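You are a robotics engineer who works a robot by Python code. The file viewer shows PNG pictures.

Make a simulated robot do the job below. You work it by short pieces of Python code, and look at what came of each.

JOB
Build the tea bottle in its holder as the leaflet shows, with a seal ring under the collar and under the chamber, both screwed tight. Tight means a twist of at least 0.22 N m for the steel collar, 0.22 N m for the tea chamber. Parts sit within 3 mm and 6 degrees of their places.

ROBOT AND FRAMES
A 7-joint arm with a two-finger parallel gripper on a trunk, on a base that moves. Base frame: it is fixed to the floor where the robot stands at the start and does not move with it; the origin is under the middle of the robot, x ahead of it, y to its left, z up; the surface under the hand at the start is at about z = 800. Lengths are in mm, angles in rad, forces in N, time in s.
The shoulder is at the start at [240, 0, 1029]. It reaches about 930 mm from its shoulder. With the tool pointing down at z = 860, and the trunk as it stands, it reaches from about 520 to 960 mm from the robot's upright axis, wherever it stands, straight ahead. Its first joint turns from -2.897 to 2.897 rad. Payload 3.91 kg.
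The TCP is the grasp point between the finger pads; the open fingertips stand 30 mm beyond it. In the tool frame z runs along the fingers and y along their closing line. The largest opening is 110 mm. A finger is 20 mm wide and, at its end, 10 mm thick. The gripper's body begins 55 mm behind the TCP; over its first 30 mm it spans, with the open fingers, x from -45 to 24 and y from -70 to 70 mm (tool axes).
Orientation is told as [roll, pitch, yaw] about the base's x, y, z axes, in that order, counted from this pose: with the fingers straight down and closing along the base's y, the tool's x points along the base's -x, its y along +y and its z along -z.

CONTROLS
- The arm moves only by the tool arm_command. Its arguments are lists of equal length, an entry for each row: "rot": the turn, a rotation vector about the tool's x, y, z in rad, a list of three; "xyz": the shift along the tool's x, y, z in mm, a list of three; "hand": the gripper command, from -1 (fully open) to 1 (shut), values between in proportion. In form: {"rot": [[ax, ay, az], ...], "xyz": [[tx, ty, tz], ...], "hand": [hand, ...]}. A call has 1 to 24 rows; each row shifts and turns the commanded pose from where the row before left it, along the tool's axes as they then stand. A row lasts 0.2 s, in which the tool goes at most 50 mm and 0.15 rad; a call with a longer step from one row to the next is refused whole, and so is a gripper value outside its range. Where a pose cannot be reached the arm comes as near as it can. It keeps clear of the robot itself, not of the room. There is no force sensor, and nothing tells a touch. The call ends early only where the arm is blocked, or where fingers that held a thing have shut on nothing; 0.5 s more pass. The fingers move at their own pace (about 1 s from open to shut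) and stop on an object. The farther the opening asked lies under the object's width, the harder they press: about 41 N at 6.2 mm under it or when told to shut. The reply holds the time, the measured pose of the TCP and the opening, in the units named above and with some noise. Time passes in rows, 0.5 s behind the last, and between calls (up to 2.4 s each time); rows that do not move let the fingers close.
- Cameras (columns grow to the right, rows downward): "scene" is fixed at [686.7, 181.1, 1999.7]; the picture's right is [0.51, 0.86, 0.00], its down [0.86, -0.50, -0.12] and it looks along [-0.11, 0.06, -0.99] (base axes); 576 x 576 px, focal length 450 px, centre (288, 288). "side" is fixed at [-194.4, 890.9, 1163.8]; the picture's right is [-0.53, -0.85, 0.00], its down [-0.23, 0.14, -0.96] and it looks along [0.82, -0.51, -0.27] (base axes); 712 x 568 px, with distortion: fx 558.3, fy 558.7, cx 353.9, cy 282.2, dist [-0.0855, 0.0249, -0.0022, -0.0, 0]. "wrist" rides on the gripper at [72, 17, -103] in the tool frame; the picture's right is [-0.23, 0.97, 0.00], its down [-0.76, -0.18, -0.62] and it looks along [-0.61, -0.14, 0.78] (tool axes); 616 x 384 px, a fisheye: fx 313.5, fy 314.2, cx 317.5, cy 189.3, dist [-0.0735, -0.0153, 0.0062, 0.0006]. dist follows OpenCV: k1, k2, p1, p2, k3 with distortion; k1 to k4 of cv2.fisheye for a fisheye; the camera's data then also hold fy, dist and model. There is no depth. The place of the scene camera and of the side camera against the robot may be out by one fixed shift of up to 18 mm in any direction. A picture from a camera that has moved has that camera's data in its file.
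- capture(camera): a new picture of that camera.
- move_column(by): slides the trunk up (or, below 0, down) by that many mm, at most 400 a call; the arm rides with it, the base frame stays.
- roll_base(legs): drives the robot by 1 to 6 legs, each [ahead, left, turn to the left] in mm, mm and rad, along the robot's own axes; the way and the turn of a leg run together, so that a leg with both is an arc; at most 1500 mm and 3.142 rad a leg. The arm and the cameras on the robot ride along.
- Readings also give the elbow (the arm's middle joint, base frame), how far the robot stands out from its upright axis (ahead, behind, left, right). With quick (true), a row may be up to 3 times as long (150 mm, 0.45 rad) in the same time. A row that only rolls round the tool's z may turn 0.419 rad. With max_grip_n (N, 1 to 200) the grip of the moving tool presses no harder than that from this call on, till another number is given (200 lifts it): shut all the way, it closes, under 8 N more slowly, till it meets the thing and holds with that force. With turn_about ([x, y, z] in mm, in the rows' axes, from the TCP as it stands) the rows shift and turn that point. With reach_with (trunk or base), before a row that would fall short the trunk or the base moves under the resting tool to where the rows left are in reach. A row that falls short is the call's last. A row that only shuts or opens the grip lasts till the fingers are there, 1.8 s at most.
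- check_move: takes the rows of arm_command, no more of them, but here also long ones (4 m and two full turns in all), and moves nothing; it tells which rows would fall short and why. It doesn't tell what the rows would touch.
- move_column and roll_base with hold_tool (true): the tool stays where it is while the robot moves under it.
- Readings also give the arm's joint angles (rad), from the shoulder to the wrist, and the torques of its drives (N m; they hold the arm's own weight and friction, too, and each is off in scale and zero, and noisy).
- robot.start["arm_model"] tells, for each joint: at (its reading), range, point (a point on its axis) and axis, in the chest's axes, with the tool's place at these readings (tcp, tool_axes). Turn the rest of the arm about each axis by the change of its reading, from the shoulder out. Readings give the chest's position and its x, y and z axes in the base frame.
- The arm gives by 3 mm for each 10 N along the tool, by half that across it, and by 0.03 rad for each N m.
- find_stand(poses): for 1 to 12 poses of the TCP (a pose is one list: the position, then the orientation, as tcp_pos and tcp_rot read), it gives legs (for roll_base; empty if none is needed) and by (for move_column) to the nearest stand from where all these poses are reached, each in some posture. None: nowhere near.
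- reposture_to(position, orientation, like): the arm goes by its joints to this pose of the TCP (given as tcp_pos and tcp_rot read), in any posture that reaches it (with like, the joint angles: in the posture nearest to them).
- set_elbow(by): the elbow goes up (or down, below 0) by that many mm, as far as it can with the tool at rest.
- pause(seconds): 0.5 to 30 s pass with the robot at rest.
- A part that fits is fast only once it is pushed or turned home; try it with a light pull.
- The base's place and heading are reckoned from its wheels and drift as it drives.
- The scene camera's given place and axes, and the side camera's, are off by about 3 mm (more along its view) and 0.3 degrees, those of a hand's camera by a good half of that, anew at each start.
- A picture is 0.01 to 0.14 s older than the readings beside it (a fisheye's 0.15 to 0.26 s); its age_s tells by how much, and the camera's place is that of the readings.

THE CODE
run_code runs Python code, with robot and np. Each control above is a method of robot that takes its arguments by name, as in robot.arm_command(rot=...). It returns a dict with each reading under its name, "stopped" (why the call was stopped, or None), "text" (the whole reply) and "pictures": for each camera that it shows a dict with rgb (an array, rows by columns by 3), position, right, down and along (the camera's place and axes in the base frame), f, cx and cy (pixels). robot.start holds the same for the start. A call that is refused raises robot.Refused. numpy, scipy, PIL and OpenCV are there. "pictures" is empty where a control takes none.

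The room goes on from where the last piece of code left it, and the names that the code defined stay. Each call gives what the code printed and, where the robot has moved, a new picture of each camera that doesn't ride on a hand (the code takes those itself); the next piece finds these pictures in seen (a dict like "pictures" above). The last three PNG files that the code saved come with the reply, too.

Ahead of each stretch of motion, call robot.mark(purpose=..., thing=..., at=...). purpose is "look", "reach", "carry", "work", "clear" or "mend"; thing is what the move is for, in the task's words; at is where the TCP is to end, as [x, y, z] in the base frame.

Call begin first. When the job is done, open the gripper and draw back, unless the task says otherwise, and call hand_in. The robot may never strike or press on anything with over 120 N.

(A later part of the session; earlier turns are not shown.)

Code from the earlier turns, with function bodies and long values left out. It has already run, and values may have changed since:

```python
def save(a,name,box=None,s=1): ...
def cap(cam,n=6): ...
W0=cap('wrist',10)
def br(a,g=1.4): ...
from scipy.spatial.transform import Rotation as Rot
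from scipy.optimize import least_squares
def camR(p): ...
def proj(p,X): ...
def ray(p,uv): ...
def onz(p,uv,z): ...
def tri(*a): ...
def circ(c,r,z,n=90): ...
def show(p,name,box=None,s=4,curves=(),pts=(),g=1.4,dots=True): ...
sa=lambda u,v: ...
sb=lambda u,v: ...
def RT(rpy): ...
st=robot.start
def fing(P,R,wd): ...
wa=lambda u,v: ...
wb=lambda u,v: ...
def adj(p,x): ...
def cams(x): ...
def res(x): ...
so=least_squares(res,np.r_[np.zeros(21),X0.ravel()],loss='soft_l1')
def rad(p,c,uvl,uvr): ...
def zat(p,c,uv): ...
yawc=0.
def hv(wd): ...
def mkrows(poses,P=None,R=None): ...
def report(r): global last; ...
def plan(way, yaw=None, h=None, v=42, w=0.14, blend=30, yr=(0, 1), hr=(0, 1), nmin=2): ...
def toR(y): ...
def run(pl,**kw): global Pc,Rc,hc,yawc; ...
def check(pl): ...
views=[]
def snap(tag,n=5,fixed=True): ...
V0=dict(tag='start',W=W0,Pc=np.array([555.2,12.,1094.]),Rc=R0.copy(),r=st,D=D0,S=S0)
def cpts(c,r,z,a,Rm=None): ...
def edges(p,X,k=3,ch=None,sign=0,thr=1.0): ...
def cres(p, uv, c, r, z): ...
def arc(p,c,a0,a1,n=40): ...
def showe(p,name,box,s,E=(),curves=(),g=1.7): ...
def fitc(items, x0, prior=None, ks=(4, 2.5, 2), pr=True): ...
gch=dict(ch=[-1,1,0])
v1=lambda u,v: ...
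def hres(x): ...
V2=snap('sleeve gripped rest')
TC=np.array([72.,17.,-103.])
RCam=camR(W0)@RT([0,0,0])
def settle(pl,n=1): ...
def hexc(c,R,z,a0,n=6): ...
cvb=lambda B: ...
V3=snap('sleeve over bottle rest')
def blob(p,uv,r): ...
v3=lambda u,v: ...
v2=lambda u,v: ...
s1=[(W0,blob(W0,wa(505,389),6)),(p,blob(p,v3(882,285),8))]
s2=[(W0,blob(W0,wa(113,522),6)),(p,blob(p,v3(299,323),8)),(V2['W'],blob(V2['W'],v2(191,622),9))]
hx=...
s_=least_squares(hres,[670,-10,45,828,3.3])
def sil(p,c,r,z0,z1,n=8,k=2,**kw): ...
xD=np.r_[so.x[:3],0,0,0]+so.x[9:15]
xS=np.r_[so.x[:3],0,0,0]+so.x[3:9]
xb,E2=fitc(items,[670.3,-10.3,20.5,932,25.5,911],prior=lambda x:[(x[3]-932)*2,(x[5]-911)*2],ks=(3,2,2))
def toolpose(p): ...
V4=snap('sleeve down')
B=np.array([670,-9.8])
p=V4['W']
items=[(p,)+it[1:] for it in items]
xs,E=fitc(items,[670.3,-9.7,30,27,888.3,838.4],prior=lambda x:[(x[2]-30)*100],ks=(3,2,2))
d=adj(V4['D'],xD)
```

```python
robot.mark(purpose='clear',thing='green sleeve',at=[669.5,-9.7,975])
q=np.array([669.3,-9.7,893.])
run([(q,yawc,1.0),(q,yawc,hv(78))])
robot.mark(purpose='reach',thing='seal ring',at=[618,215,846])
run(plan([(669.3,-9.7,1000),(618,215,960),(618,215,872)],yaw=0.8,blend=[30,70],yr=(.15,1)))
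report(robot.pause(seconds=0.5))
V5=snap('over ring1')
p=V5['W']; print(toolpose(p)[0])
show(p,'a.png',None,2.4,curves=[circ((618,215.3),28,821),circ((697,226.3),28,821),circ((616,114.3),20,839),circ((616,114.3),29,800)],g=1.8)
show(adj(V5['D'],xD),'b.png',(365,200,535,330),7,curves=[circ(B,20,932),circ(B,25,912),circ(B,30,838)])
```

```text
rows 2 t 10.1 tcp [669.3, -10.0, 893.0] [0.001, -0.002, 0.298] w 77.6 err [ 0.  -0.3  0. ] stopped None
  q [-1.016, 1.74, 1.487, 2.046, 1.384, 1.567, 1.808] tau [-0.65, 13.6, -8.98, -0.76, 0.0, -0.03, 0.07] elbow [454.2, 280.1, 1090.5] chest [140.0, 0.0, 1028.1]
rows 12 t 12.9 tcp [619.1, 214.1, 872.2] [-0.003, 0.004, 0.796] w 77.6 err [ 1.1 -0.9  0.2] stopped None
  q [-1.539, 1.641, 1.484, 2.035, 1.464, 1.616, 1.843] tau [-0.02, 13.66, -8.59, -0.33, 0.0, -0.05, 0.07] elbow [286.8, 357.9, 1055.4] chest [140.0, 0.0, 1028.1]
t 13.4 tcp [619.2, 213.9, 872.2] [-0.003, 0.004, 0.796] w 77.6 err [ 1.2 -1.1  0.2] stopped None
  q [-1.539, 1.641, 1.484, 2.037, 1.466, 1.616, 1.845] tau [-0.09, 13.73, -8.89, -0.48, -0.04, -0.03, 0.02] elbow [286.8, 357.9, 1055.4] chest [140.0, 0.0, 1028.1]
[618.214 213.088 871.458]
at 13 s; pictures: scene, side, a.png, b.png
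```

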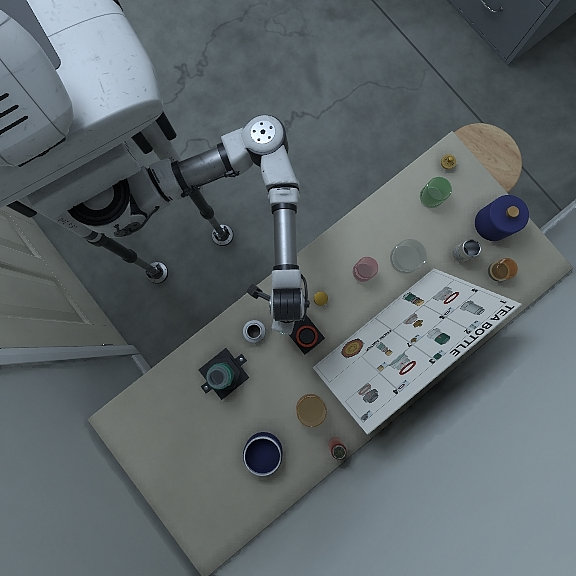

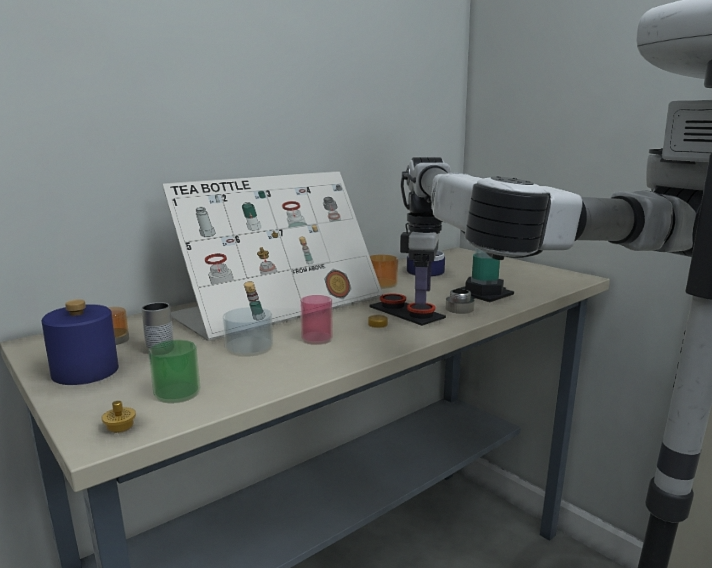

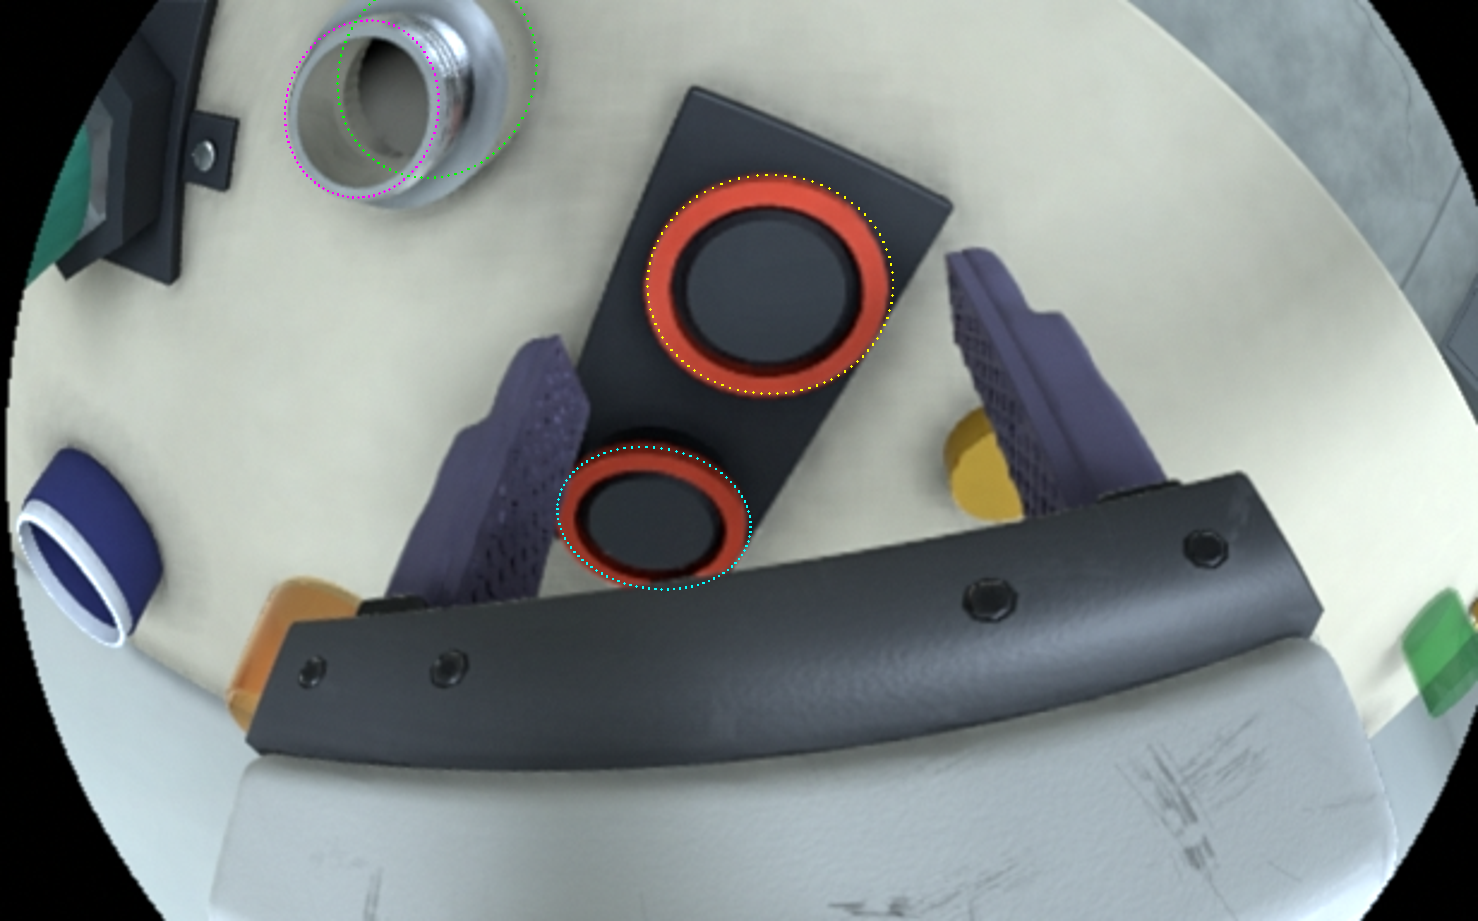

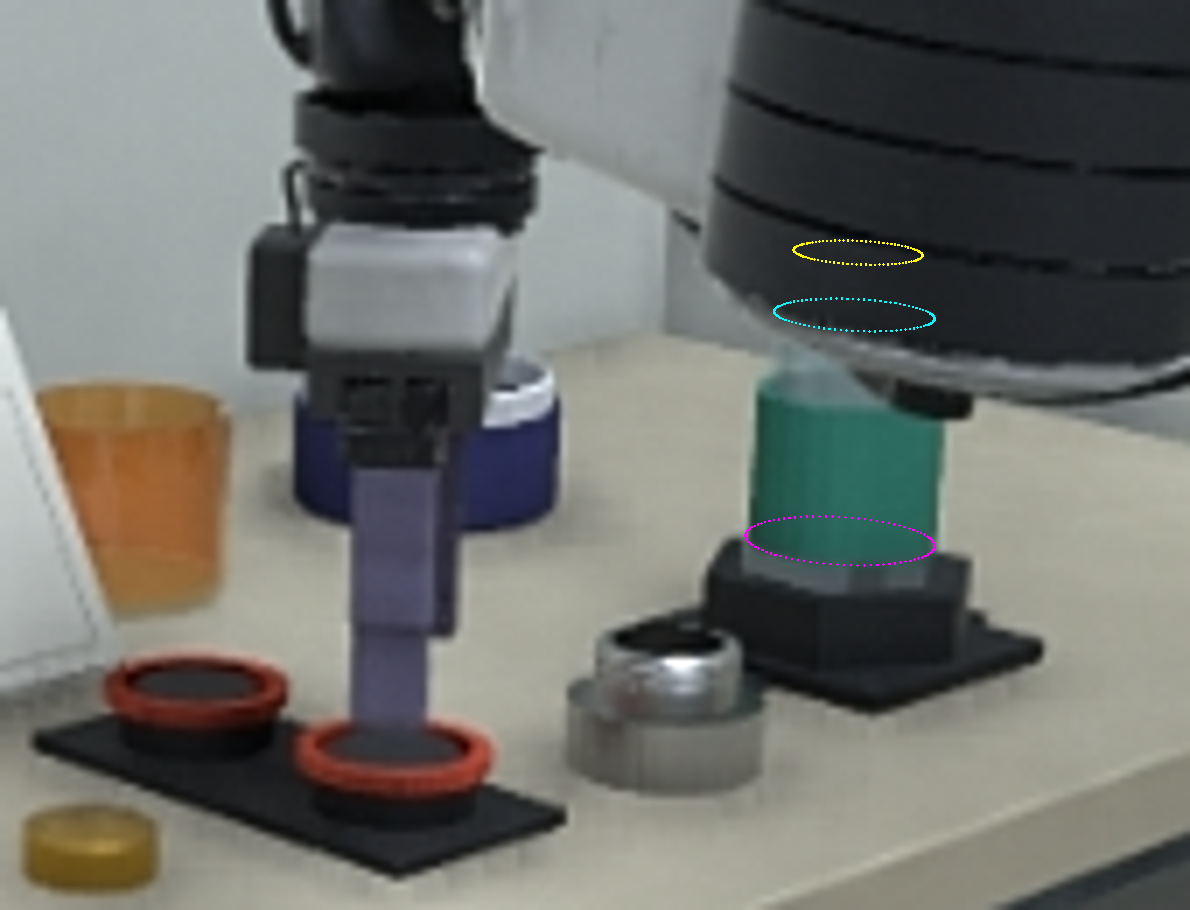

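```python
def tres(p,uv,c,Rm,rm,Rr=None):
    # torus silhouette residual in px
    d=ray(p,uv); a=np.linspace(0,2*np.pi,721)[:-1]; X=cpts(c,Rm,c[2],a,Rr)-p['position']
    t=d@X.T; D2=(X**2).sum(1)[None]-t**2; i=D2.argmin(1); n=np.arange(len(d))
    y0,y1,y2=D2[n,i-1],D2[n,i],D2[n,(i+1)%720]; m=y1-(y2-y0)**2/(8*(y0-2*y1+y2)+1e-12)
    return (np.sqrt(np.maximum(m,1e-9))-rm)/t[n,i]*p['f']
def tedges(p,c,Rm,rm,rng=((-180,180),),k=2.5,inner=True,rngi=None):
    E=[]
    for sg in ((1,-1) if inner else (1,)):
        for a0,a1 in (rng if sg==1 or rngi is None else rngi):
            a=arc(p,c,a0,a1,max(5,int((a1-a0)/8))); X=cpts(c,Rm,c[2],a); T=np.stack([-np.sin(a),np.cos(a),0*a],1)
            n=np.cross(X-p['position'],T); n/=np.linalg.norm(n,axis=1)[:,None]
            E.append(edges(p,X+sg*n*rm,k=k,ch=[1,-.5,-.5],thr=3))
    return np.concatenate(E)
def fitt(ps,x0,prior=None,**kw):
    x=np.array(x0,float)
    for k in(3.5,2.5,2):
        E=[tedges(p,x[:3],x[3],x[4],rng,k=k,**kw) for p,rng in ps]
        f=lambda x:np.concatenate([tres(p,e,x[:3],x[3],x[4]) for (p,_),e in zip(ps,E)]+([np.array(prior(x))] if prior else []))
        s=least_squares(f,x,loss='soft_l1',f_scale=.3); x=s.x
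    print(x,np.median(np.abs(s.fun))); return x,E
full=((-180,180),)
xr1,Er1=fitt([(V5['W'],full),(W0,full)],[618.3,215,821,25,3.3])
xr2,Er2=fitt([(V5['W'],((-60,120),)),(W0,((-20,180),))],[697,225.5,821,25,3.3])
xc,Ec=fitc([(V5['W'],lambda x:(x[:2],x[2],x[3]),-180,180,{}),(W0,lambda x:(x[:2],x[2],x[3]),-180,180,dict(ks=.6))],[616,114.3,17,839],ks=(3,2,2))
xp,Ep=fitc([(V5['W'],lambda x:(x[:2],x[2],x[3]),-180,180,dict(ch=[0,0,1],sign=-1))],[618.3,215,18.5,822],prior=lambda x:[(x[0]-xr1[0])*3,(x[1]-xr1[1])*3],ks=(2.5,1.5,1.5))
showe(V5['W'],'a.png',(105,0,405,260),4.5,[Er1[0],Er2[0],Ec[0],Ep[0]])

# general bundle adjustment
par={'he':np.zeros(6),'hex':np.array([670,-9.8,45.7,830,3.281]),'scr':np.array([58.5,807.]),'r1':xr1[:3].copy(),'r2':xr2[:2].copy(),'rr':xr1[3:].copy(),'co':xc.copy()}
def vcam(v,he=None,dp=None):
    he=par['he'] if he is None else he; dp=np.zeros(6) if dp is None else dp
    R=Rot.from_rotvec(dp[3:]).as_matrix()@RT(v['r']['tcp_rot']); P=np.array(v['r']['tcp_pos'])+dp[:3]
    q=dict(v['W']); q['position']=P+R@(TC+he[:3]); M=RCam@Rot.from_rotvec(he[3:]).as_matrix().T@R.T
    q['right'],q['down'],q['along']=M; return q
OB=[]
def addpt(v,uv,f,s=.5): OB.append((v,lambda p,q:(proj(p,f(q))[0]-np.array(uv))/s))
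def addscrew(v,uv,sg,r):
    addpt(v,blob(v['W'],uv,r),lambda q:cpts(q['hex'][:2],q['scr'][0],q['scr'][1],[q['hex'][4]-sg*np.pi/2]),.3)
def addhex(v,k,uv): addpt(v,uv,lambda q:cpts(q['hex'][:2],q['hex'][2],q['hex'][3],[q['hex'][4]+k*np.pi/3]),.6)
def addring(v,e,n):
    OB.append((v,lambda p,q:tres(p,e[::2],np.r_[q[n][:2],q['r1'][2]],*q['rr'])/.7))
def addcirc(v,e,f): OB.append((v,lambda p,q:cres(p,e,*f(q))/.8))
v4=lambda u,v:(180+u/4.5,10+v/4.5)
addscrew(V0,wa(505,389),1,6);addscrew(V0,wa(113,522),-1,6);addscrew(V3,v3(882,285),1,8);addscrew(V3,v3(299,323),-1,8);addscrew(V2,v2(191,622),-1,9)
addscrew(V4,v4(1016,376),1,10);addscrew(V4,v4(237,428),-1,10);addscrew(V5,(203/2.4,155/2.4),1,8)
for pp,k,uv in hx: addhex([v for v in (V0,V2,V3) if v['W'] is pp][0],k,uv)
for v,e1,e2,e3 in zip((V5,V0),Er1,Er2,Ec):
    addring(v,e1,'r1'); addring(v,e2,'r2'); addcirc(v,e3,lambda q:(q['co'][:2],q['co'][2],q['co'][3]))
fobs=[((10,-1),(120+600/7,130+119/7)),((-10,-1),(120+693/7,130+322/7)),((10,1),(410+108/7,85+114/7)),((-10,1),(410+124/7,85+356/7))]
par['fw']=np.array([56.,10.,30.])
def bundle():
    vs=[]
    for v,_ in OB:
        if not any(v is u for u in vs): vs.append(v)
    keys=list(par); x0=np.concatenate([par[k] for k in keys]+[v.get('dp',np.zeros(6)) for v in vs])
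    def un(x):
        q={};i=0
        for k in keys: q[k]=x[i:i+len(par[k])]; i+=len(par[k])
        return q,x[i:].reshape(-1,6)
    def f(x):
        q,dp=un(x); cs={id(v):vcam(v,q['he'],d) for v,d in zip(vs,dp)}
        r=[fn(cs[id(v)],q) for v,fn in OB]
        c0=vcam(V0,q['he']); R=RT(st['tcp_rot']); P=np.array(st['tcp_pos'])
        r+=[(proj(c0,P+R@[a/10*q['fw'][1],b*q['fw'][0],q['fw'][2]])[0]-uv)/.7 for (a,b),uv in fobs]
        r+=[(q['fw']-[55.5,10,30])/[1,.3,.5],q['he']/[1.5,1.5,1.5,.003,.003,.003]]+[d/v.get('sg',np.array([.5,.5,.5,.0015,.0015,.0015])) for v,d in zip(vs,dp)]
        return np.concatenate(r)
    s=least_squares(f,x0,loss='soft_l1',x_scale='jac',max_nfev=25); q,dp=un(s.x)
    for k in keys: par[k]=q[k].copy(); print(k,q[k] if k!='he' else q[k]*[1,1,1,1e3,1e3,1e3])
    for v,d in zip(vs,dp): v['dp']=d.copy(); print(v['tag'],d*[1,1,1,1e3,1e3,1e3])
    print('cost',s.cost,len(s.fun))
bundle()
```

```text
[618.008 214.292 823.235  24.476   2.958] 0.3002393268200726
[695.232 225.053 823.544  24.474   3.477] 0.2090901163700908
[617.089 114.487  17.34  837.262] med [(72, 0.1), (72, 0.45)]
[618.005 214.296  19.468 822.58 ] med [(9, 0.14)]
he [ 0.369  0.653  0.393 -1.808 -1.849 -2.011]
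hex [671.411  -7.726  46.243 829.631   3.285]
scr [ 58.179 806.17 ]
r1 [618.375 216.001 823.229]
r2 [696.439 227.277]
rr [24.649  3.048]
co [617.198 116.003  17.297 837.966]
fw [55.98   9.708 29.959]
start [ 0.527  0.596 -0.124  0.274 -0.395  1.063]
sleeve over bottle rest [-0.016  0.382 -0.176  0.455  0.191 -0.247]
sleeve gripped rest [-0.105 -0.544 -0.235 -0.498 -0.001  0.32 ]
sleeve down [-0.066 -0.402  0.287 -0.252  0.049 -0.133]
over ring1 [-0.191 -0.006  0.287  0.512  0.115 -0.698]
cost 48.001143729664946 354
at 13 s; pictures: a.png
```

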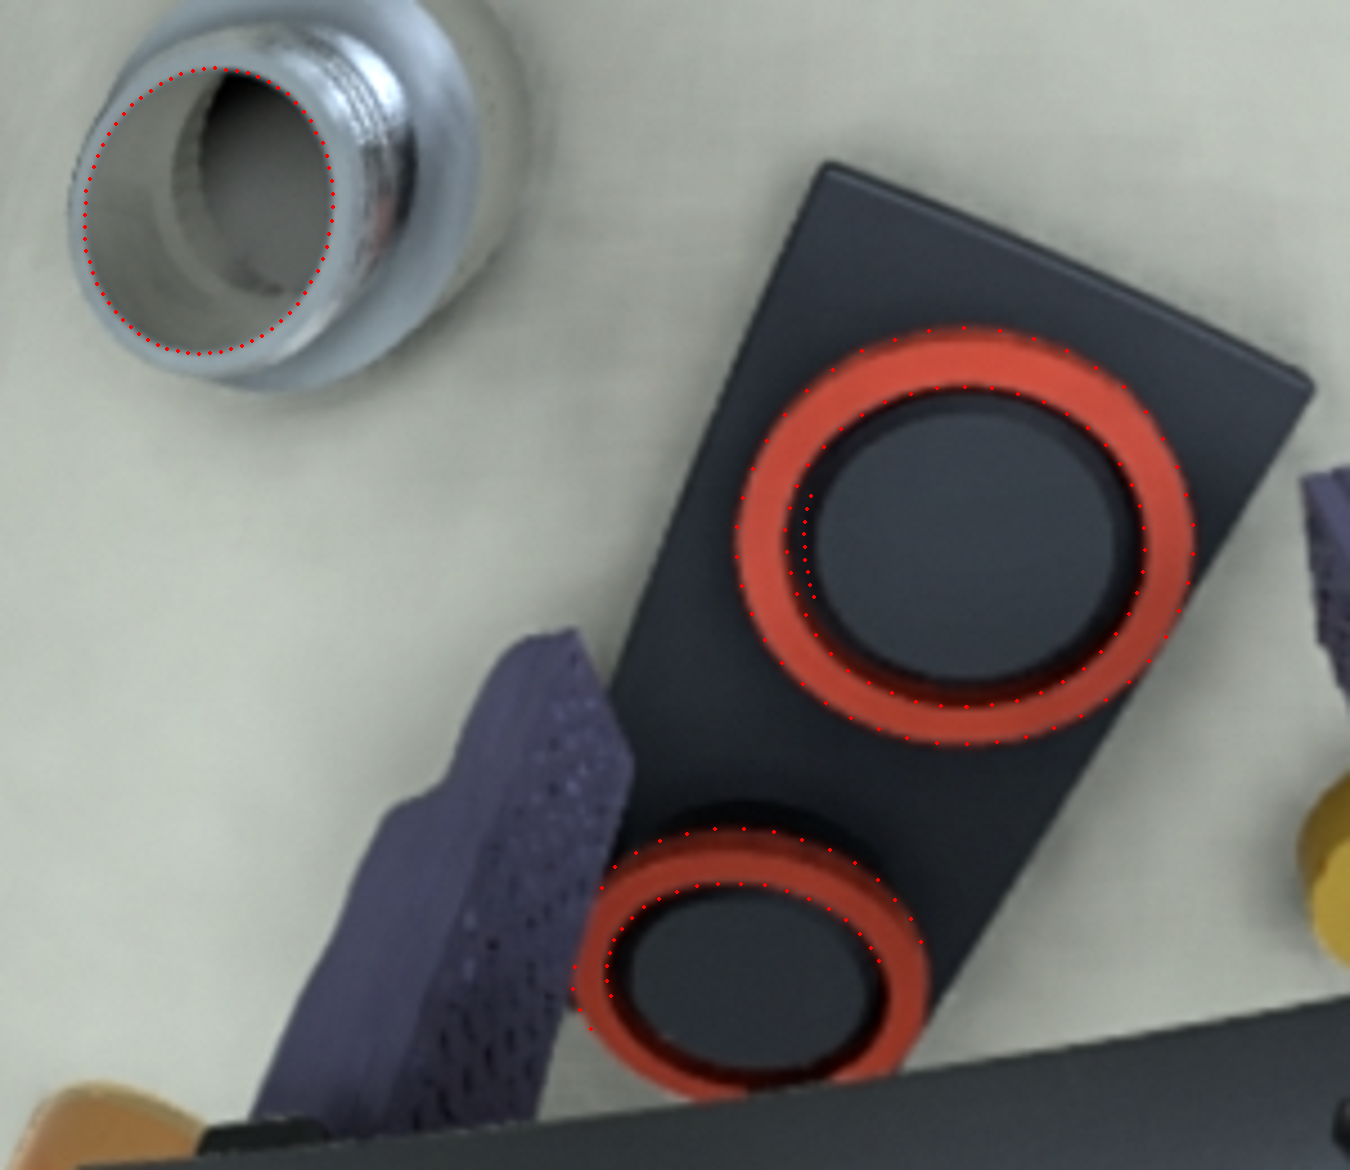

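```python
robot.mark(purpose='reach',thing='seal ring',at=[618.4,216,844])
pl=plan([(617.4,217,844)],h=hv(68),v=18); pl+=[(pl[-1][0],yawc,1.0)]
run(pl,max_grip_n=12)
V6=snap('ring1 gripped')
p=vcam(V6)
show(p,'a.png',(220,50,420,220),6,curves=[circ((618.4,216),27.7,824),circ((618.4,216),21.7,824),circ((618.4,216),27.7,818)],g=1.8)
show(adj(V6['D'],xD),'b.png',(365,250,485,330),9)
```

```text
rows 3 t 15.6 tcp [617.7, 217.0, 845.3] [-0.001, -0.002, 0.8] w 53.8 err [0.3 0.  1.3] stopped None
  q [-1.545, 1.611, 1.539, 2.044, 1.522, 1.58, 1.841] tau [-0.62, 14.09, -9.4, -0.11, 0.0, -0.01, 0.04] elbow [283.4, 359.3, 1043.3] chest [140.0, 0.0, 1028.1]
at 16 s; pictures: scene, side, a.png, b.png
```

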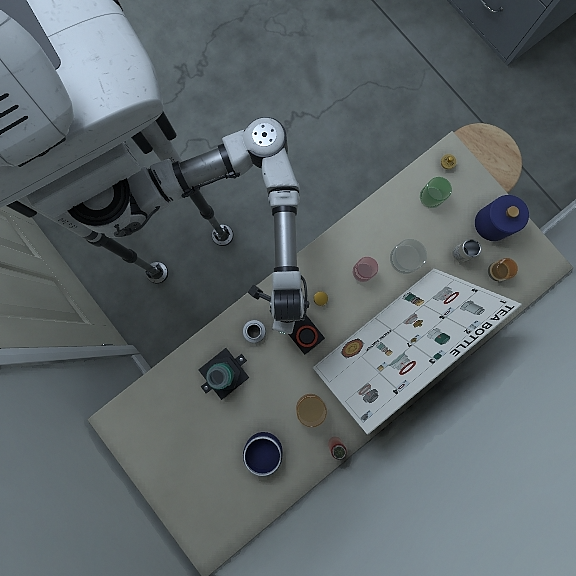

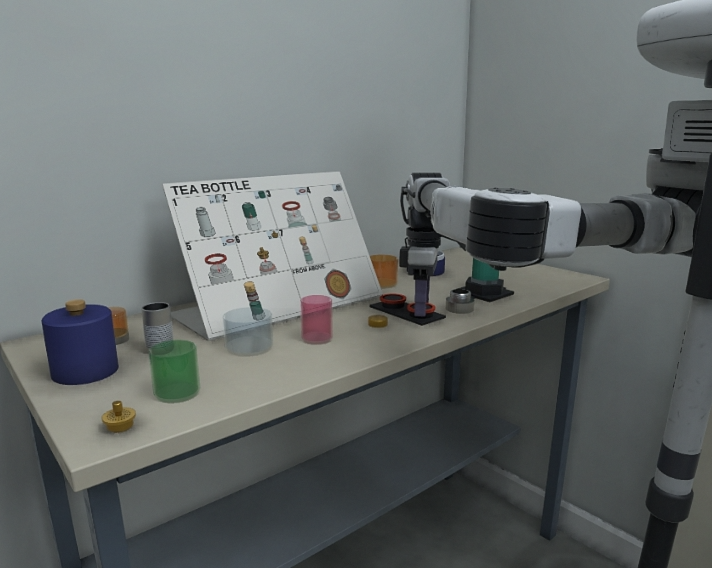

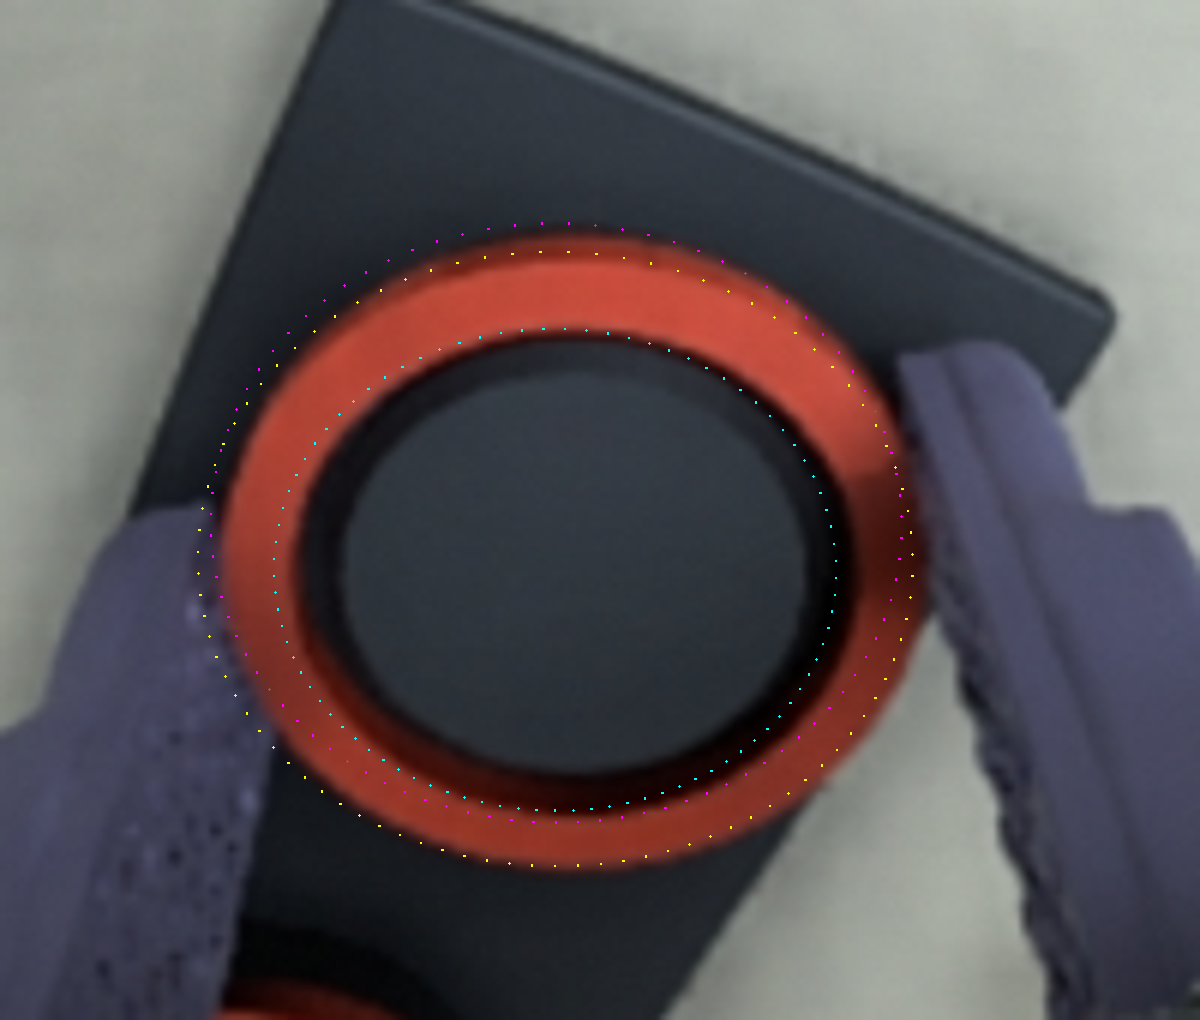

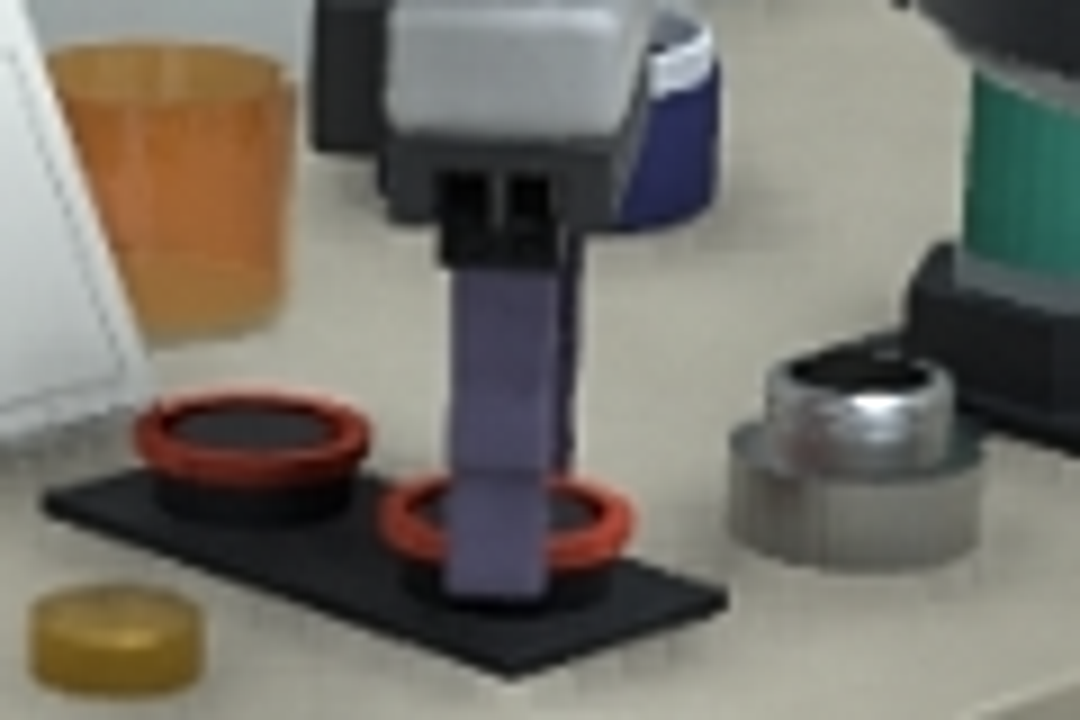

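```python
robot.mark(purpose='carry',thing='seal ring',at=[670.5,-8.5,938])
run(plan([(617.4,217,880),(635,150,985),(670.5,-8.5,985),(670.5,-8.5,966)],yaw=2.1,blend=[20,70,15],yr=(.05,.97)))
report(robot.pause(seconds=0.5))
V7=snap('ring1 over bottle')
p=vcam(V7); B=par['hex'][:2].copy()
cvb=lambda B:[circ(B,20,932),circ(B,25.5,911),circ(B,30,888),hexc(B,46.2,829.6,3.285)]
show(p,'a.png',(210,10,430,210),6,curves=cvb(B),g=1.8)
show(adj(V7['D'],xD),'b.png',(455,195,525,305),10)
```

```text
rows 12 t 18.4 tcp [673.2, -8.5, 964.4] [-0.003, 0.004, 2.102] w 53.8 err [ 2.7  0.  -1.6] stopped None
  q [-1.028, 1.887, 1.395, 1.981, 1.213, 1.595, 0.054] tau [-0.22, 13.05, -8.71, -2.46, -0.02, -0.13, 0.08] elbow [445.5, 272.8, 1146.8] chest [140.1, 0.0, 1027.9]
t 18.9 tcp [672.9, -8.3, 964.5] [-0.002, 0.004, 2.1] w 53.8 err [ 2.4  0.2 -1.5] stopped None
  q [-1.03, 1.887, 1.395, 1.981, 1.213, 1.595, 0.056] tau [-0.41, 13.55, -8.94, -2.48, -0.03, 0.04, 0.03] elbow [444.3, 275.6, 1147.2] chest [140.0, 0.0, 1027.9]
at 19 s; pictures: scene, side, a.png, b.png
```

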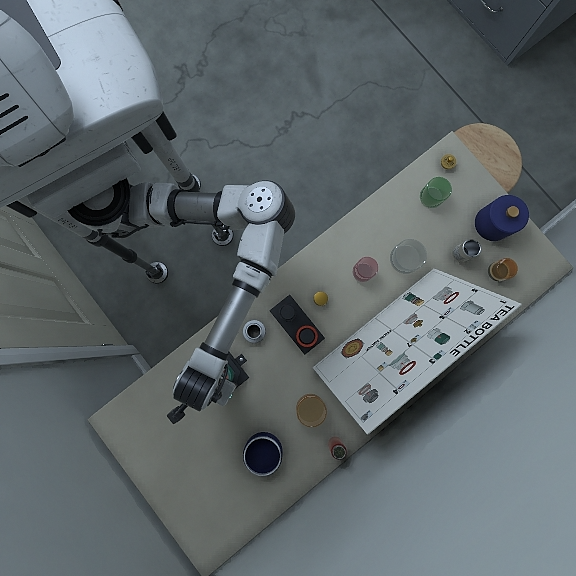

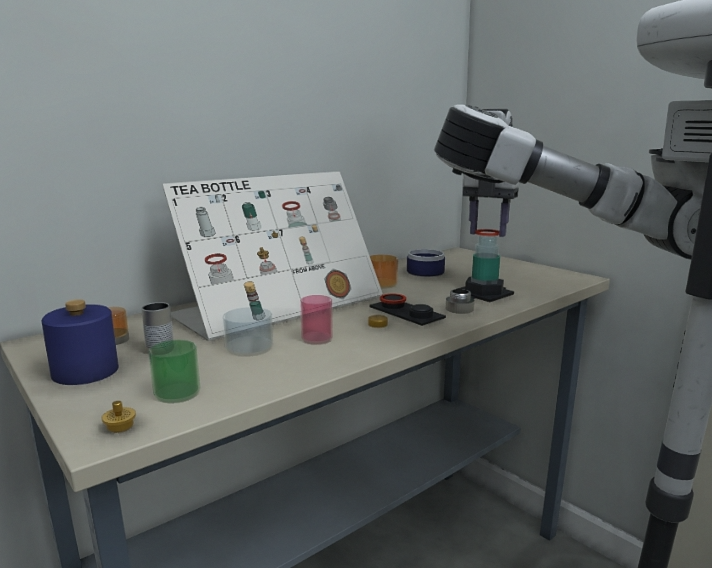

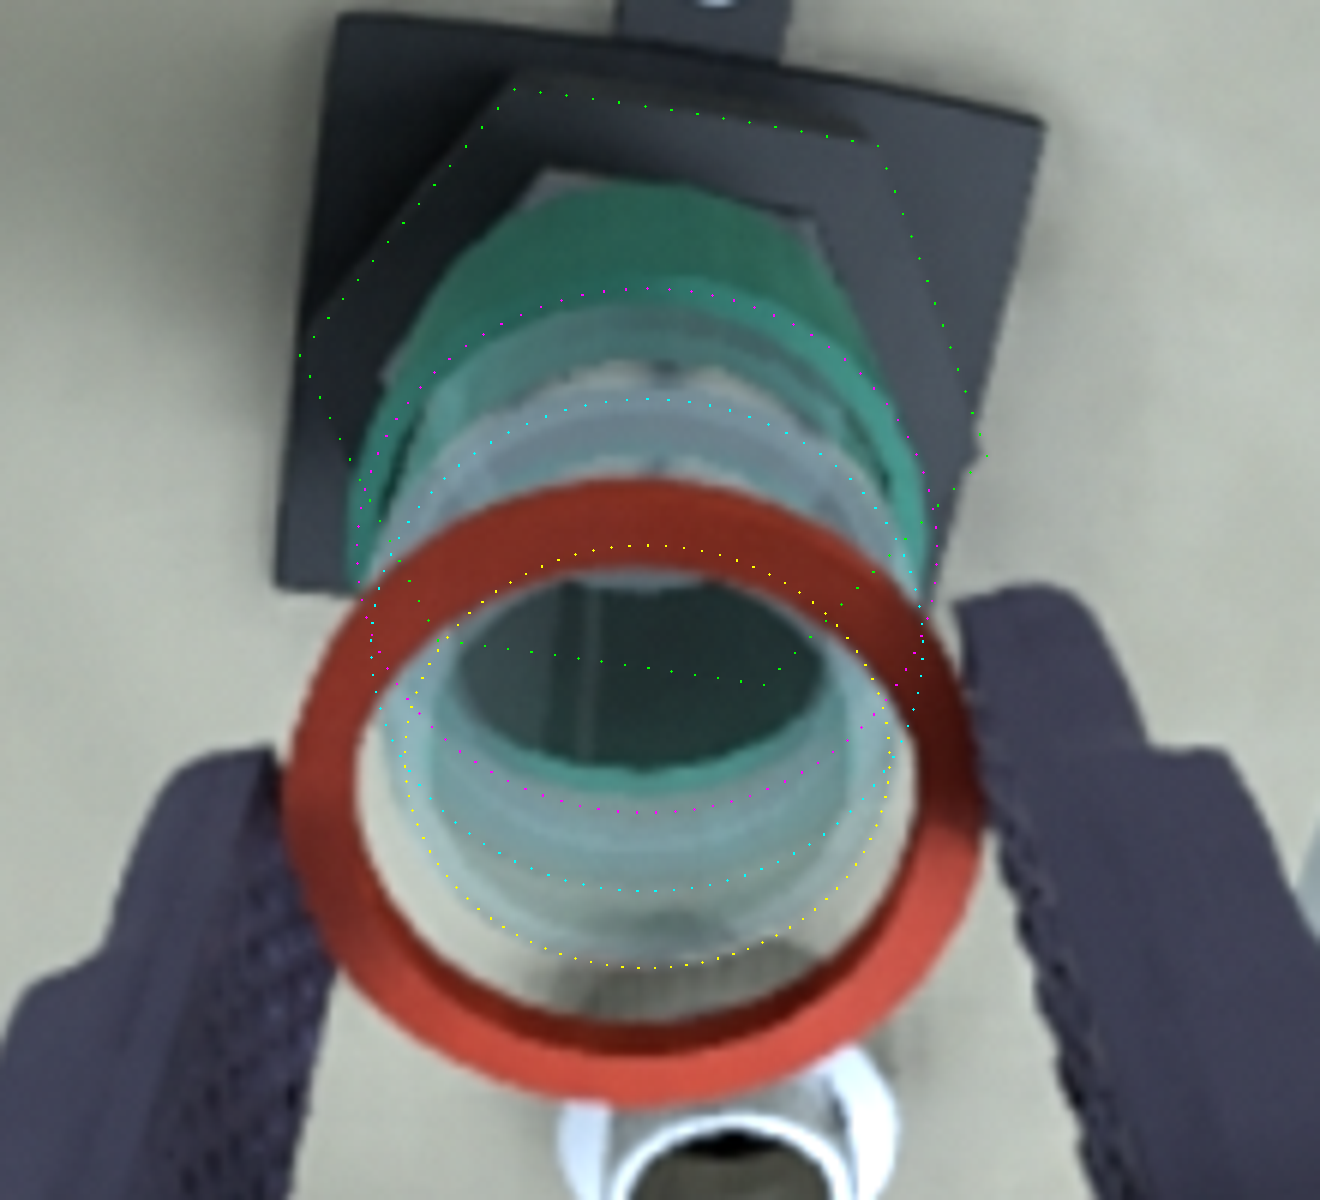

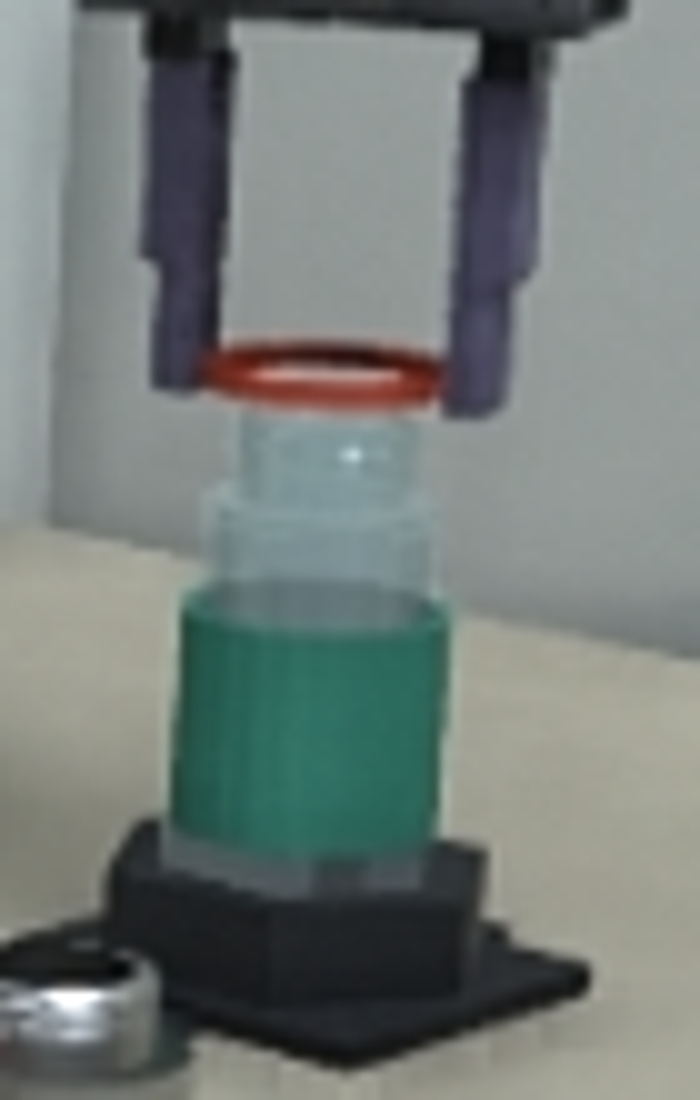

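```python
par['pl']=np.array([46.,46.,800.5,805.5]); par['sl']=np.array([670.5,-9.,888.]); par['bt']=np.array([0,0,20.5,932.])
def plside(q,k,pc):
    a=q['hex'][4]+k*np.pi/2; n=np.array([np.cos(a),np.sin(a),0]); t=np.array([-n[1],n[0],0]); h=q['pl'][k%2]
    c=np.r_[q['hex'][:2],0]+n*h; c[2]=q['pl'][2] if (pc-c)@n>0 else q['pl'][3]
    return c,t
def lres(p,uv,c,t):
    n=np.cross(c-p['position'],t); n/=np.linalg.norm(n); return ray(p,uv)@n*p['f']
def addplate(v,segs,k=3.5):
    p=vcam(v,dp=v.get('dp')); E=[]
    for kk,t0,t1 in segs:
        c,t=plside(par,kk,p['position']); e=edges(p,c+np.linspace(t0,t1,8)[:,None]*t,k=k,ch=[1,1,1],thr=15); E.append(e)
        if len(e): OB.append((v,lambda p,q,e=e,kk=kk,pc=p['position']:lres(p,e,*plside(q,kk,pc))/.6))
    print(v['tag'],[len(e) for e in E]); return E
addplate(V0,[(0,-40,40),(1,-40,-15),(3,15,40),(3,-40,-20),(2,-40,-28)],k=2.5)
addplate(V2,[(0,-40,40),(1,-40,-15),(1,15,40)])
addplate(V3,[(0,-40,40),(1,-40,-15),(3,15,40)])
addplate(V4,[(0,-40,40),(1,-40,-20),(3,20,40)])
E=addplate(V7,[(1,-40,-15),(1,15,40),(0,0,40),(2,-40,-5),(2,15,40)])
p=vcam(V7); rch=dict(ch=[1,-.5,-.5])
xs,Es=fitc([(p,lambda x:(x[:2],30,x[2]-50),-35,35,gch),(p,lambda x:(x[:2],30,x[2]),-90,-65,gch),(p,lambda x:(x[:2],30,x[2]),65,90,gch),(p,lambda x:(x[:2],30,x[2]),-60,-15,dict(ch=[0,1,0],thr=.5,ks=.6))],[671.6,-9,888],ks=(3,2,2))
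xr,Er=fitc([(p,lambda x:(x[:2],x[2],x[4]),105,255,rch),(p,lambda x:(x[:2],x[2],x[5]),-60,60,rch),(p,lambda x:(x[:2],x[3],x[4]),-70,70,rch),(p,lambda x:(x[:2],x[3],x[5]),110,250,rch)],[672.9,-8.3,27.5,22,943,938],prior=lambda x:[(x[4]-943.2)*1],ks=(4,2,2))
xb,Eb=fitc([(p,lambda x:(x[:2],x[2],x[3]),100,260,dict(ch=[-1,0,1],thr=.5))],[671.4,-8.3,20.5,932],prior=lambda x:[(x[3]-932)*10],ks=(3,2,2))
showe(p,'a.png',(240,10,400,210),6,E+Es+Er+Eb)
addcirc(V7,Es[0],lambda q:(q['sl'][:2],30,q['sl'][2]-50))
for e in Es[1:]: addcirc(V7,e,lambda q:(q['sl'][:2],30,q['sl'][2]))
fb=lambda q:(q['hex'][:2],q['bt'][2],q['bt'][3])
addcirc(V7,Eb[0],fb); addcirc(V3,E2[0],fb); addcirc(V0,E2[2],fb)
OB.append((V7,lambda p,q:q['bt'][:2]))
for v in views: v['sg']=np.array([.8,.8,.8,.002,.002,.002])
bundle()
p=vcam(V7,dp=V7['dp'])
ringit=lambda p:[(p,lambda x:(x[:2],x[2],x[4]),105,255,rch),(p,lambda x:(x[:2],x[2],x[5]),-60,60,rch),(p,lambda x:(x[:2],x[3],x[4]),-70,70,rch),(p,lambda x:(x[:2],x[3],x[5]),110,250,rch)]
for rr in (27,27.5,28): fitc(ringit(p),xr,prior=lambda x:[(x[2]-rr)*100],ks=(4,2,2))
d=adj(V7['D'],xD); Bd=np.array([670.5,-9.5])
print(sil(d,Bd,20,917,927,ch=[-1,0.5,.5]),sil(d,Bd,25,895,907,ch=[-1,0.5,.5]),sil(d,Bd,27.5,939.5,941.5,k=3,ch=[1,-.5,-.5]),sil(d,Bd,30,845,880,ch=[1,-1,0]))
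```

```text
start [3, 8, 8, 8, 6]
sleeve gripped rest [4, 8, 8]
sleeve over bottle rest [7, 8, 8]
sleeve down [6, 8, 8]
ring1 over bottle [8, 8, 0, 0, 0]
[672.889  -8.82  887.295] med [(14, 0.1), (6, 0.1), (6, 0.11), (9, 0.19)]
[672.507  -8.122  27.214  22.202 943.2   938.137] med [(30, 0.1), (24, 0.1), (28, 0.1), (28, 0.1)]
[672.389  -9.044  20.961 932.   ] med [(32, 0.2)]
he [ 0.505  0.449  0.575 -2.998 -3.345 -2.447]
hex [671.6    -7.647  46.073 829.686   3.285]
scr [ 58.008 806.072]
r1 [618.027 216.217 824.643]
r2 [695.894 227.53 ]
rr [24.579  3.038]
co [616.967 116.465  17.249 839.029]
fw [55.931  9.708 29.943]
pl [ 47.981  46.381 801.742 802.931]
sl [672.589  -9.325 889.422]
bt [ -0.      0.     21.205 931.244]
start [ 0.446  0.557 -0.547  1.632 -1.485  3.667]
sleeve over bottle rest [ 0.531  0.569 -1.28  -0.51  -1.677  0.036]
sleeve gripped rest [-0.551 -0.674  0.099 -0.401  0.355  0.262]
sleeve down [ 0.165 -0.296 -0.475 -0.184 -0.424 -0.741]
over ring1 [-0.379  0.244  1.335  0.945  0.408 -0.693]
ring1 over bottle [-0.204 -0.405  2.243 -2.344 -0.137 -0.331]
cost 93.27358677046426 597
[672.454  -9.079  27.     22.018 946.306 941.299] med [(30, 0.1), (24, 0.1), (28, 0.1), (28, 0.1)]
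[672.059  -7.773  27.5    22.426 944.023 938.924] med [(30, 0.1), (24, 0.1), (28, 0.1), (28, 0.1)]
[671.663  -6.466  28.     22.834 941.74  936.548] med [(30, 0.1), (24, 0.1), (28, 0.1), (28, 0.1)]
{'off': np.float64(1.2), 'r': np.float64(19.88), 'dir': array([-0.719, -0.695])} {'off': np.float64(1.31), 'r': np.float64(25.1), 'dir': array([-0.719, -0.695])} {'off': np.float64(-0.75), 'r': np.float64(25.88), 'dir': array([-0.719, -0.695])} {'off': np.float64(1.22), 'r': np.float64(29.11), 'dir': array([-0.719, -0.695])}
at 19 s; pictures: a.png
```

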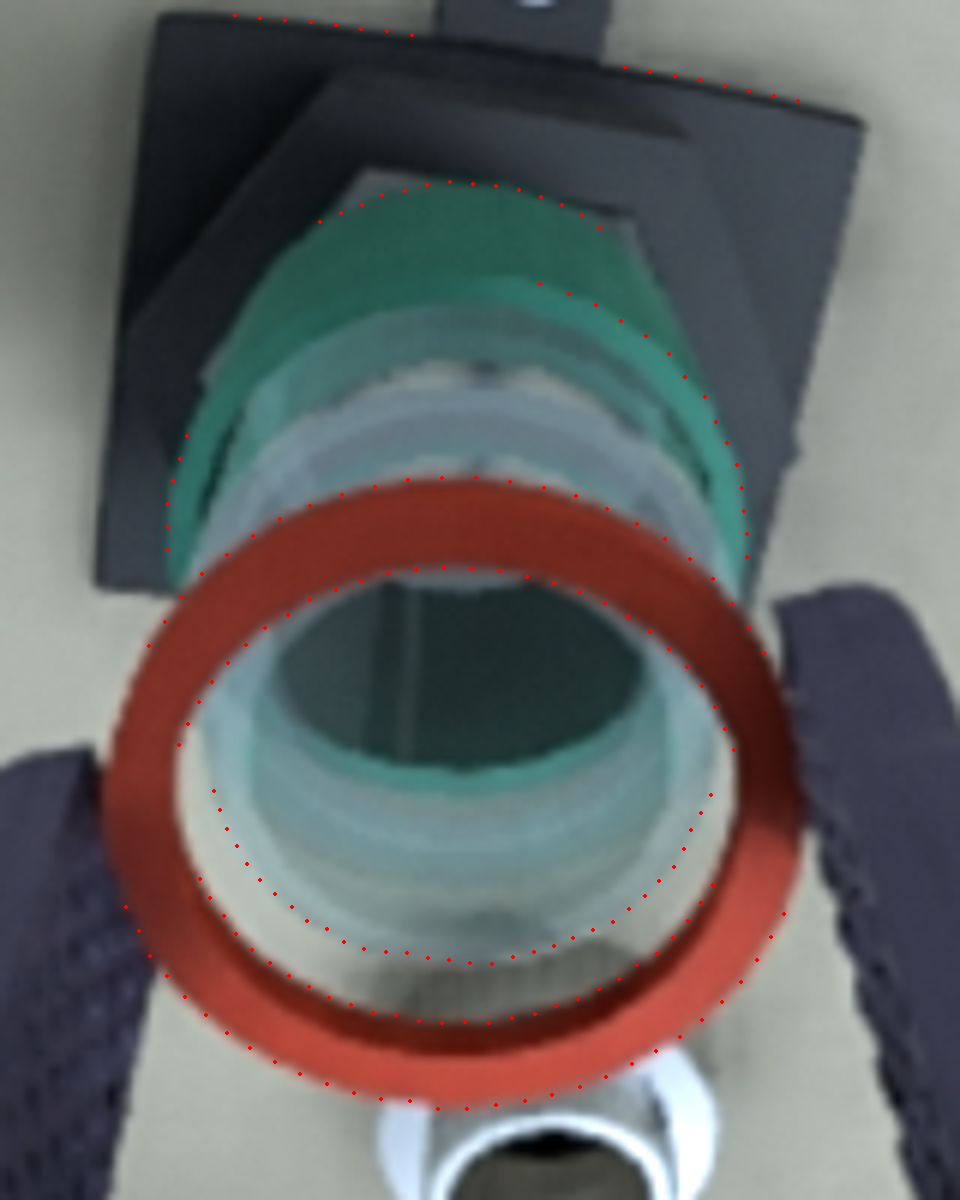

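```python
OB[:]=[(v,f) for v,f in OB if 'plside' not in f.__code__.co_names]
par['pl']=np.array([50.,46.,800.5,805.5])
for v in views: v['dp']=np.zeros(6)
par['he']=np.array([0.37,0.65,0.39,-.0018,-.0018,-.002])
addplate(V0,[(0,-40,40),(1,-40,-15),(3,15,40),(3,-40,-20),(2,-40,-28)],k=3)
addplate(V2,[(0,-40,40),(1,-40,-15),(1,15,40)],k=4)
addplate(V3,[(0,-40,40),(1,-40,-15),(3,15,40)],k=4)
addplate(V4,[(0,-40,40),(1,-40,-20),(3,20,40)],k=4)
E=addplate(V7,[(1,-40,-15),(1,15,40),(0,-40,40),(2,-40,-15)],k=4)
OB.append((V7,lambda p,q:np.array([(q['pl'][3]-q['pl'][2]-5)/1])))
par['sl']=np.array([671.5,-8,888.])
bundle()
p=vcam(V7,dp=V7['dp'])
xr,_=fitc(ringit(p),xr,prior=lambda x:[(x[2]-27.5)*100],ks=(4,2,2))
xb,Eb=fitc([(p,lambda x:(x[:2],x[2],x[3]),100,260,dict(ch=[-1,0,1],thr=.5))],[671.4,-8.3,21,932],prior=lambda x:[(x[2]-21)*100],ks=(3,2,2))
B=par['hex'][:2]
xD2=xD.copy(); xD2[:2]+=B-(Bd+1.2*np.array([-.719,-.695]))
d=adj(V7['D'],xD2)
show(d,'b.png',(462,215,515,305),13,curves=[circ(B,21,932),circ(B,26,910),circ(xr,27.5,xr[4]),circ(xr,27.5,xr[5]),circ(B,30,888),hexc(B,46.2,830,3.285)])
```

```text
start [8, 7, 8, 8, 1]
sleeve gripped rest [8, 8, 8]
sleeve over bottle rest [8, 8, 8]
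sleeve down [8, 8, 8]
ring1 over bottle [8, 8, 8, 8]
he [ 0.043  0.649  0.653 -1.612 -0.926 -1.774]
hex [671.856  -7.881  46.304 829.006   3.286]
scr [ 58.259 805.337]
r1 [618.476 216.246 822.847]
r2 [696.541 227.508]
rr [24.652  3.05 ]
co [617.291 116.222  17.299 837.625]
fw [55.837  9.682 29.934]
pl [ 49.771  45.704 799.762 806.712]
sl [672.74   -8.843 887.449]
bt [  0.      0.     21.061 930.62 ]
start [ 0.557  0.808 -0.271  0.69  -1.014  1.634]
sleeve over bottle rest [ 0.149  0.389 -0.761 -0.038 -0.392 -0.233]
sleeve gripped rest [-0.136 -0.843 -0.177 -0.506 -0.032  0.723]
sleeve down [-0.033 -0.509  0.28  -0.382 -0.045 -0.256]
over ring1 [-0.272  0.102  0.299  1.198  0.169 -0.6  ]
ring1 over bottle [-0.183 -0.011  0.523 -1.64  -0.425 -0.751]
cost 68.47456471562556 620
[672.041  -7.187  27.5    22.425 942.01  936.885] med [(30, 0.11), (24, 0.08), (28, 0.11), (28, 0.11)]
[672.128  -8.798  21.    931.919] med [(32, 0.2)]
at 19 s; pictures: b.png
```

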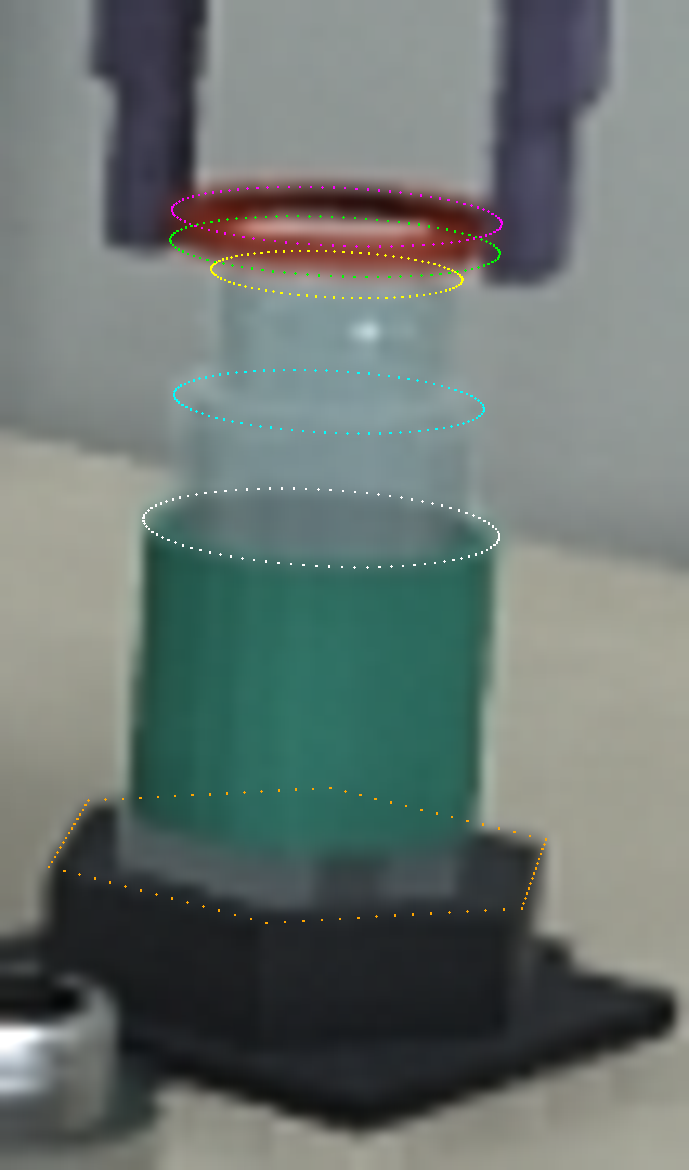

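```python
robot.mark(purpose='carry',thing='seal ring',at=[671.8,-8,938])
run([(np.array([670.,-9.5,z]),yawc,1.) for z in (964,960,954,947,942,940)])
report(robot.pause(seconds=0.5))
V8=snap('ring1 down')
p=vcam(V8,dp=V7['dp'])
xr2_,Er=fitc(ringit(p),[671.6,-8,27.5,22.4,916,911],prior=lambda x:[(x[2]-27.5)*100],ks=(5,2,2))
print('in tool',RT(V8['r']['tcp_rot']).T@(np.r_[xr2_[:2],xr2_[4]]-V8['r']['tcp_pos']),RT(V7['r']['tcp_rot']).T@(np.r_[xr[:2],xr[4]]-V7['r']['tcp_pos']))
showe(p,'a.png',(230,20,410,210),6,Er,[circ(B,21,931),circ(B,26,910),hexc(B,46.3,829,3.285)])
d=adj(V8['D'],xD2)
show(d,'b.png',(462,215,515,305),13,curves=[circ(B,21,932)])
```

```text
rows 6 t 20.4 tcp [671.2, -8.8, 941.9] [-0.006, 0.005, 2.099] w 53.6 err [1.2 0.7 1.9] stopped None
  q [-1.028, 1.862, 1.435, 2.011, 1.253, 1.562, 0.04] tau [-0.14, 12.18, -6.82, -0.81, -0.33, -0.06, -0.04] elbow [446.2, 280.1, 1135.5] chest [139.8, 0.1, 1028.0]
t 20.9 tcp [671.1, -8.8, 941.9] [-0.006, 0.005, 2.099] w 53.6 err [1.1 0.7 1.9] stopped None
  q [-1.03, 1.864, 1.435, 2.012, 1.255, 1.56, 0.04] tau [-0.15, 12.64, -7.16, -0.98, -0.39, -0.06, 0.04] elbow [446.2, 280.1, 1135.5] chest [139.8, 0.0, 1028.0]
[670.182  -6.89   27.5    22.402 915.202 911.527] med [(22, 0.6), (24, 0.14), (28, 0.2), (19, 0.41)]
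in tool [-2.246 -0.01  26.687] [-1.485  0.225 22.484]
at 21 s; pictures: scene, side, a.png, b.png
```

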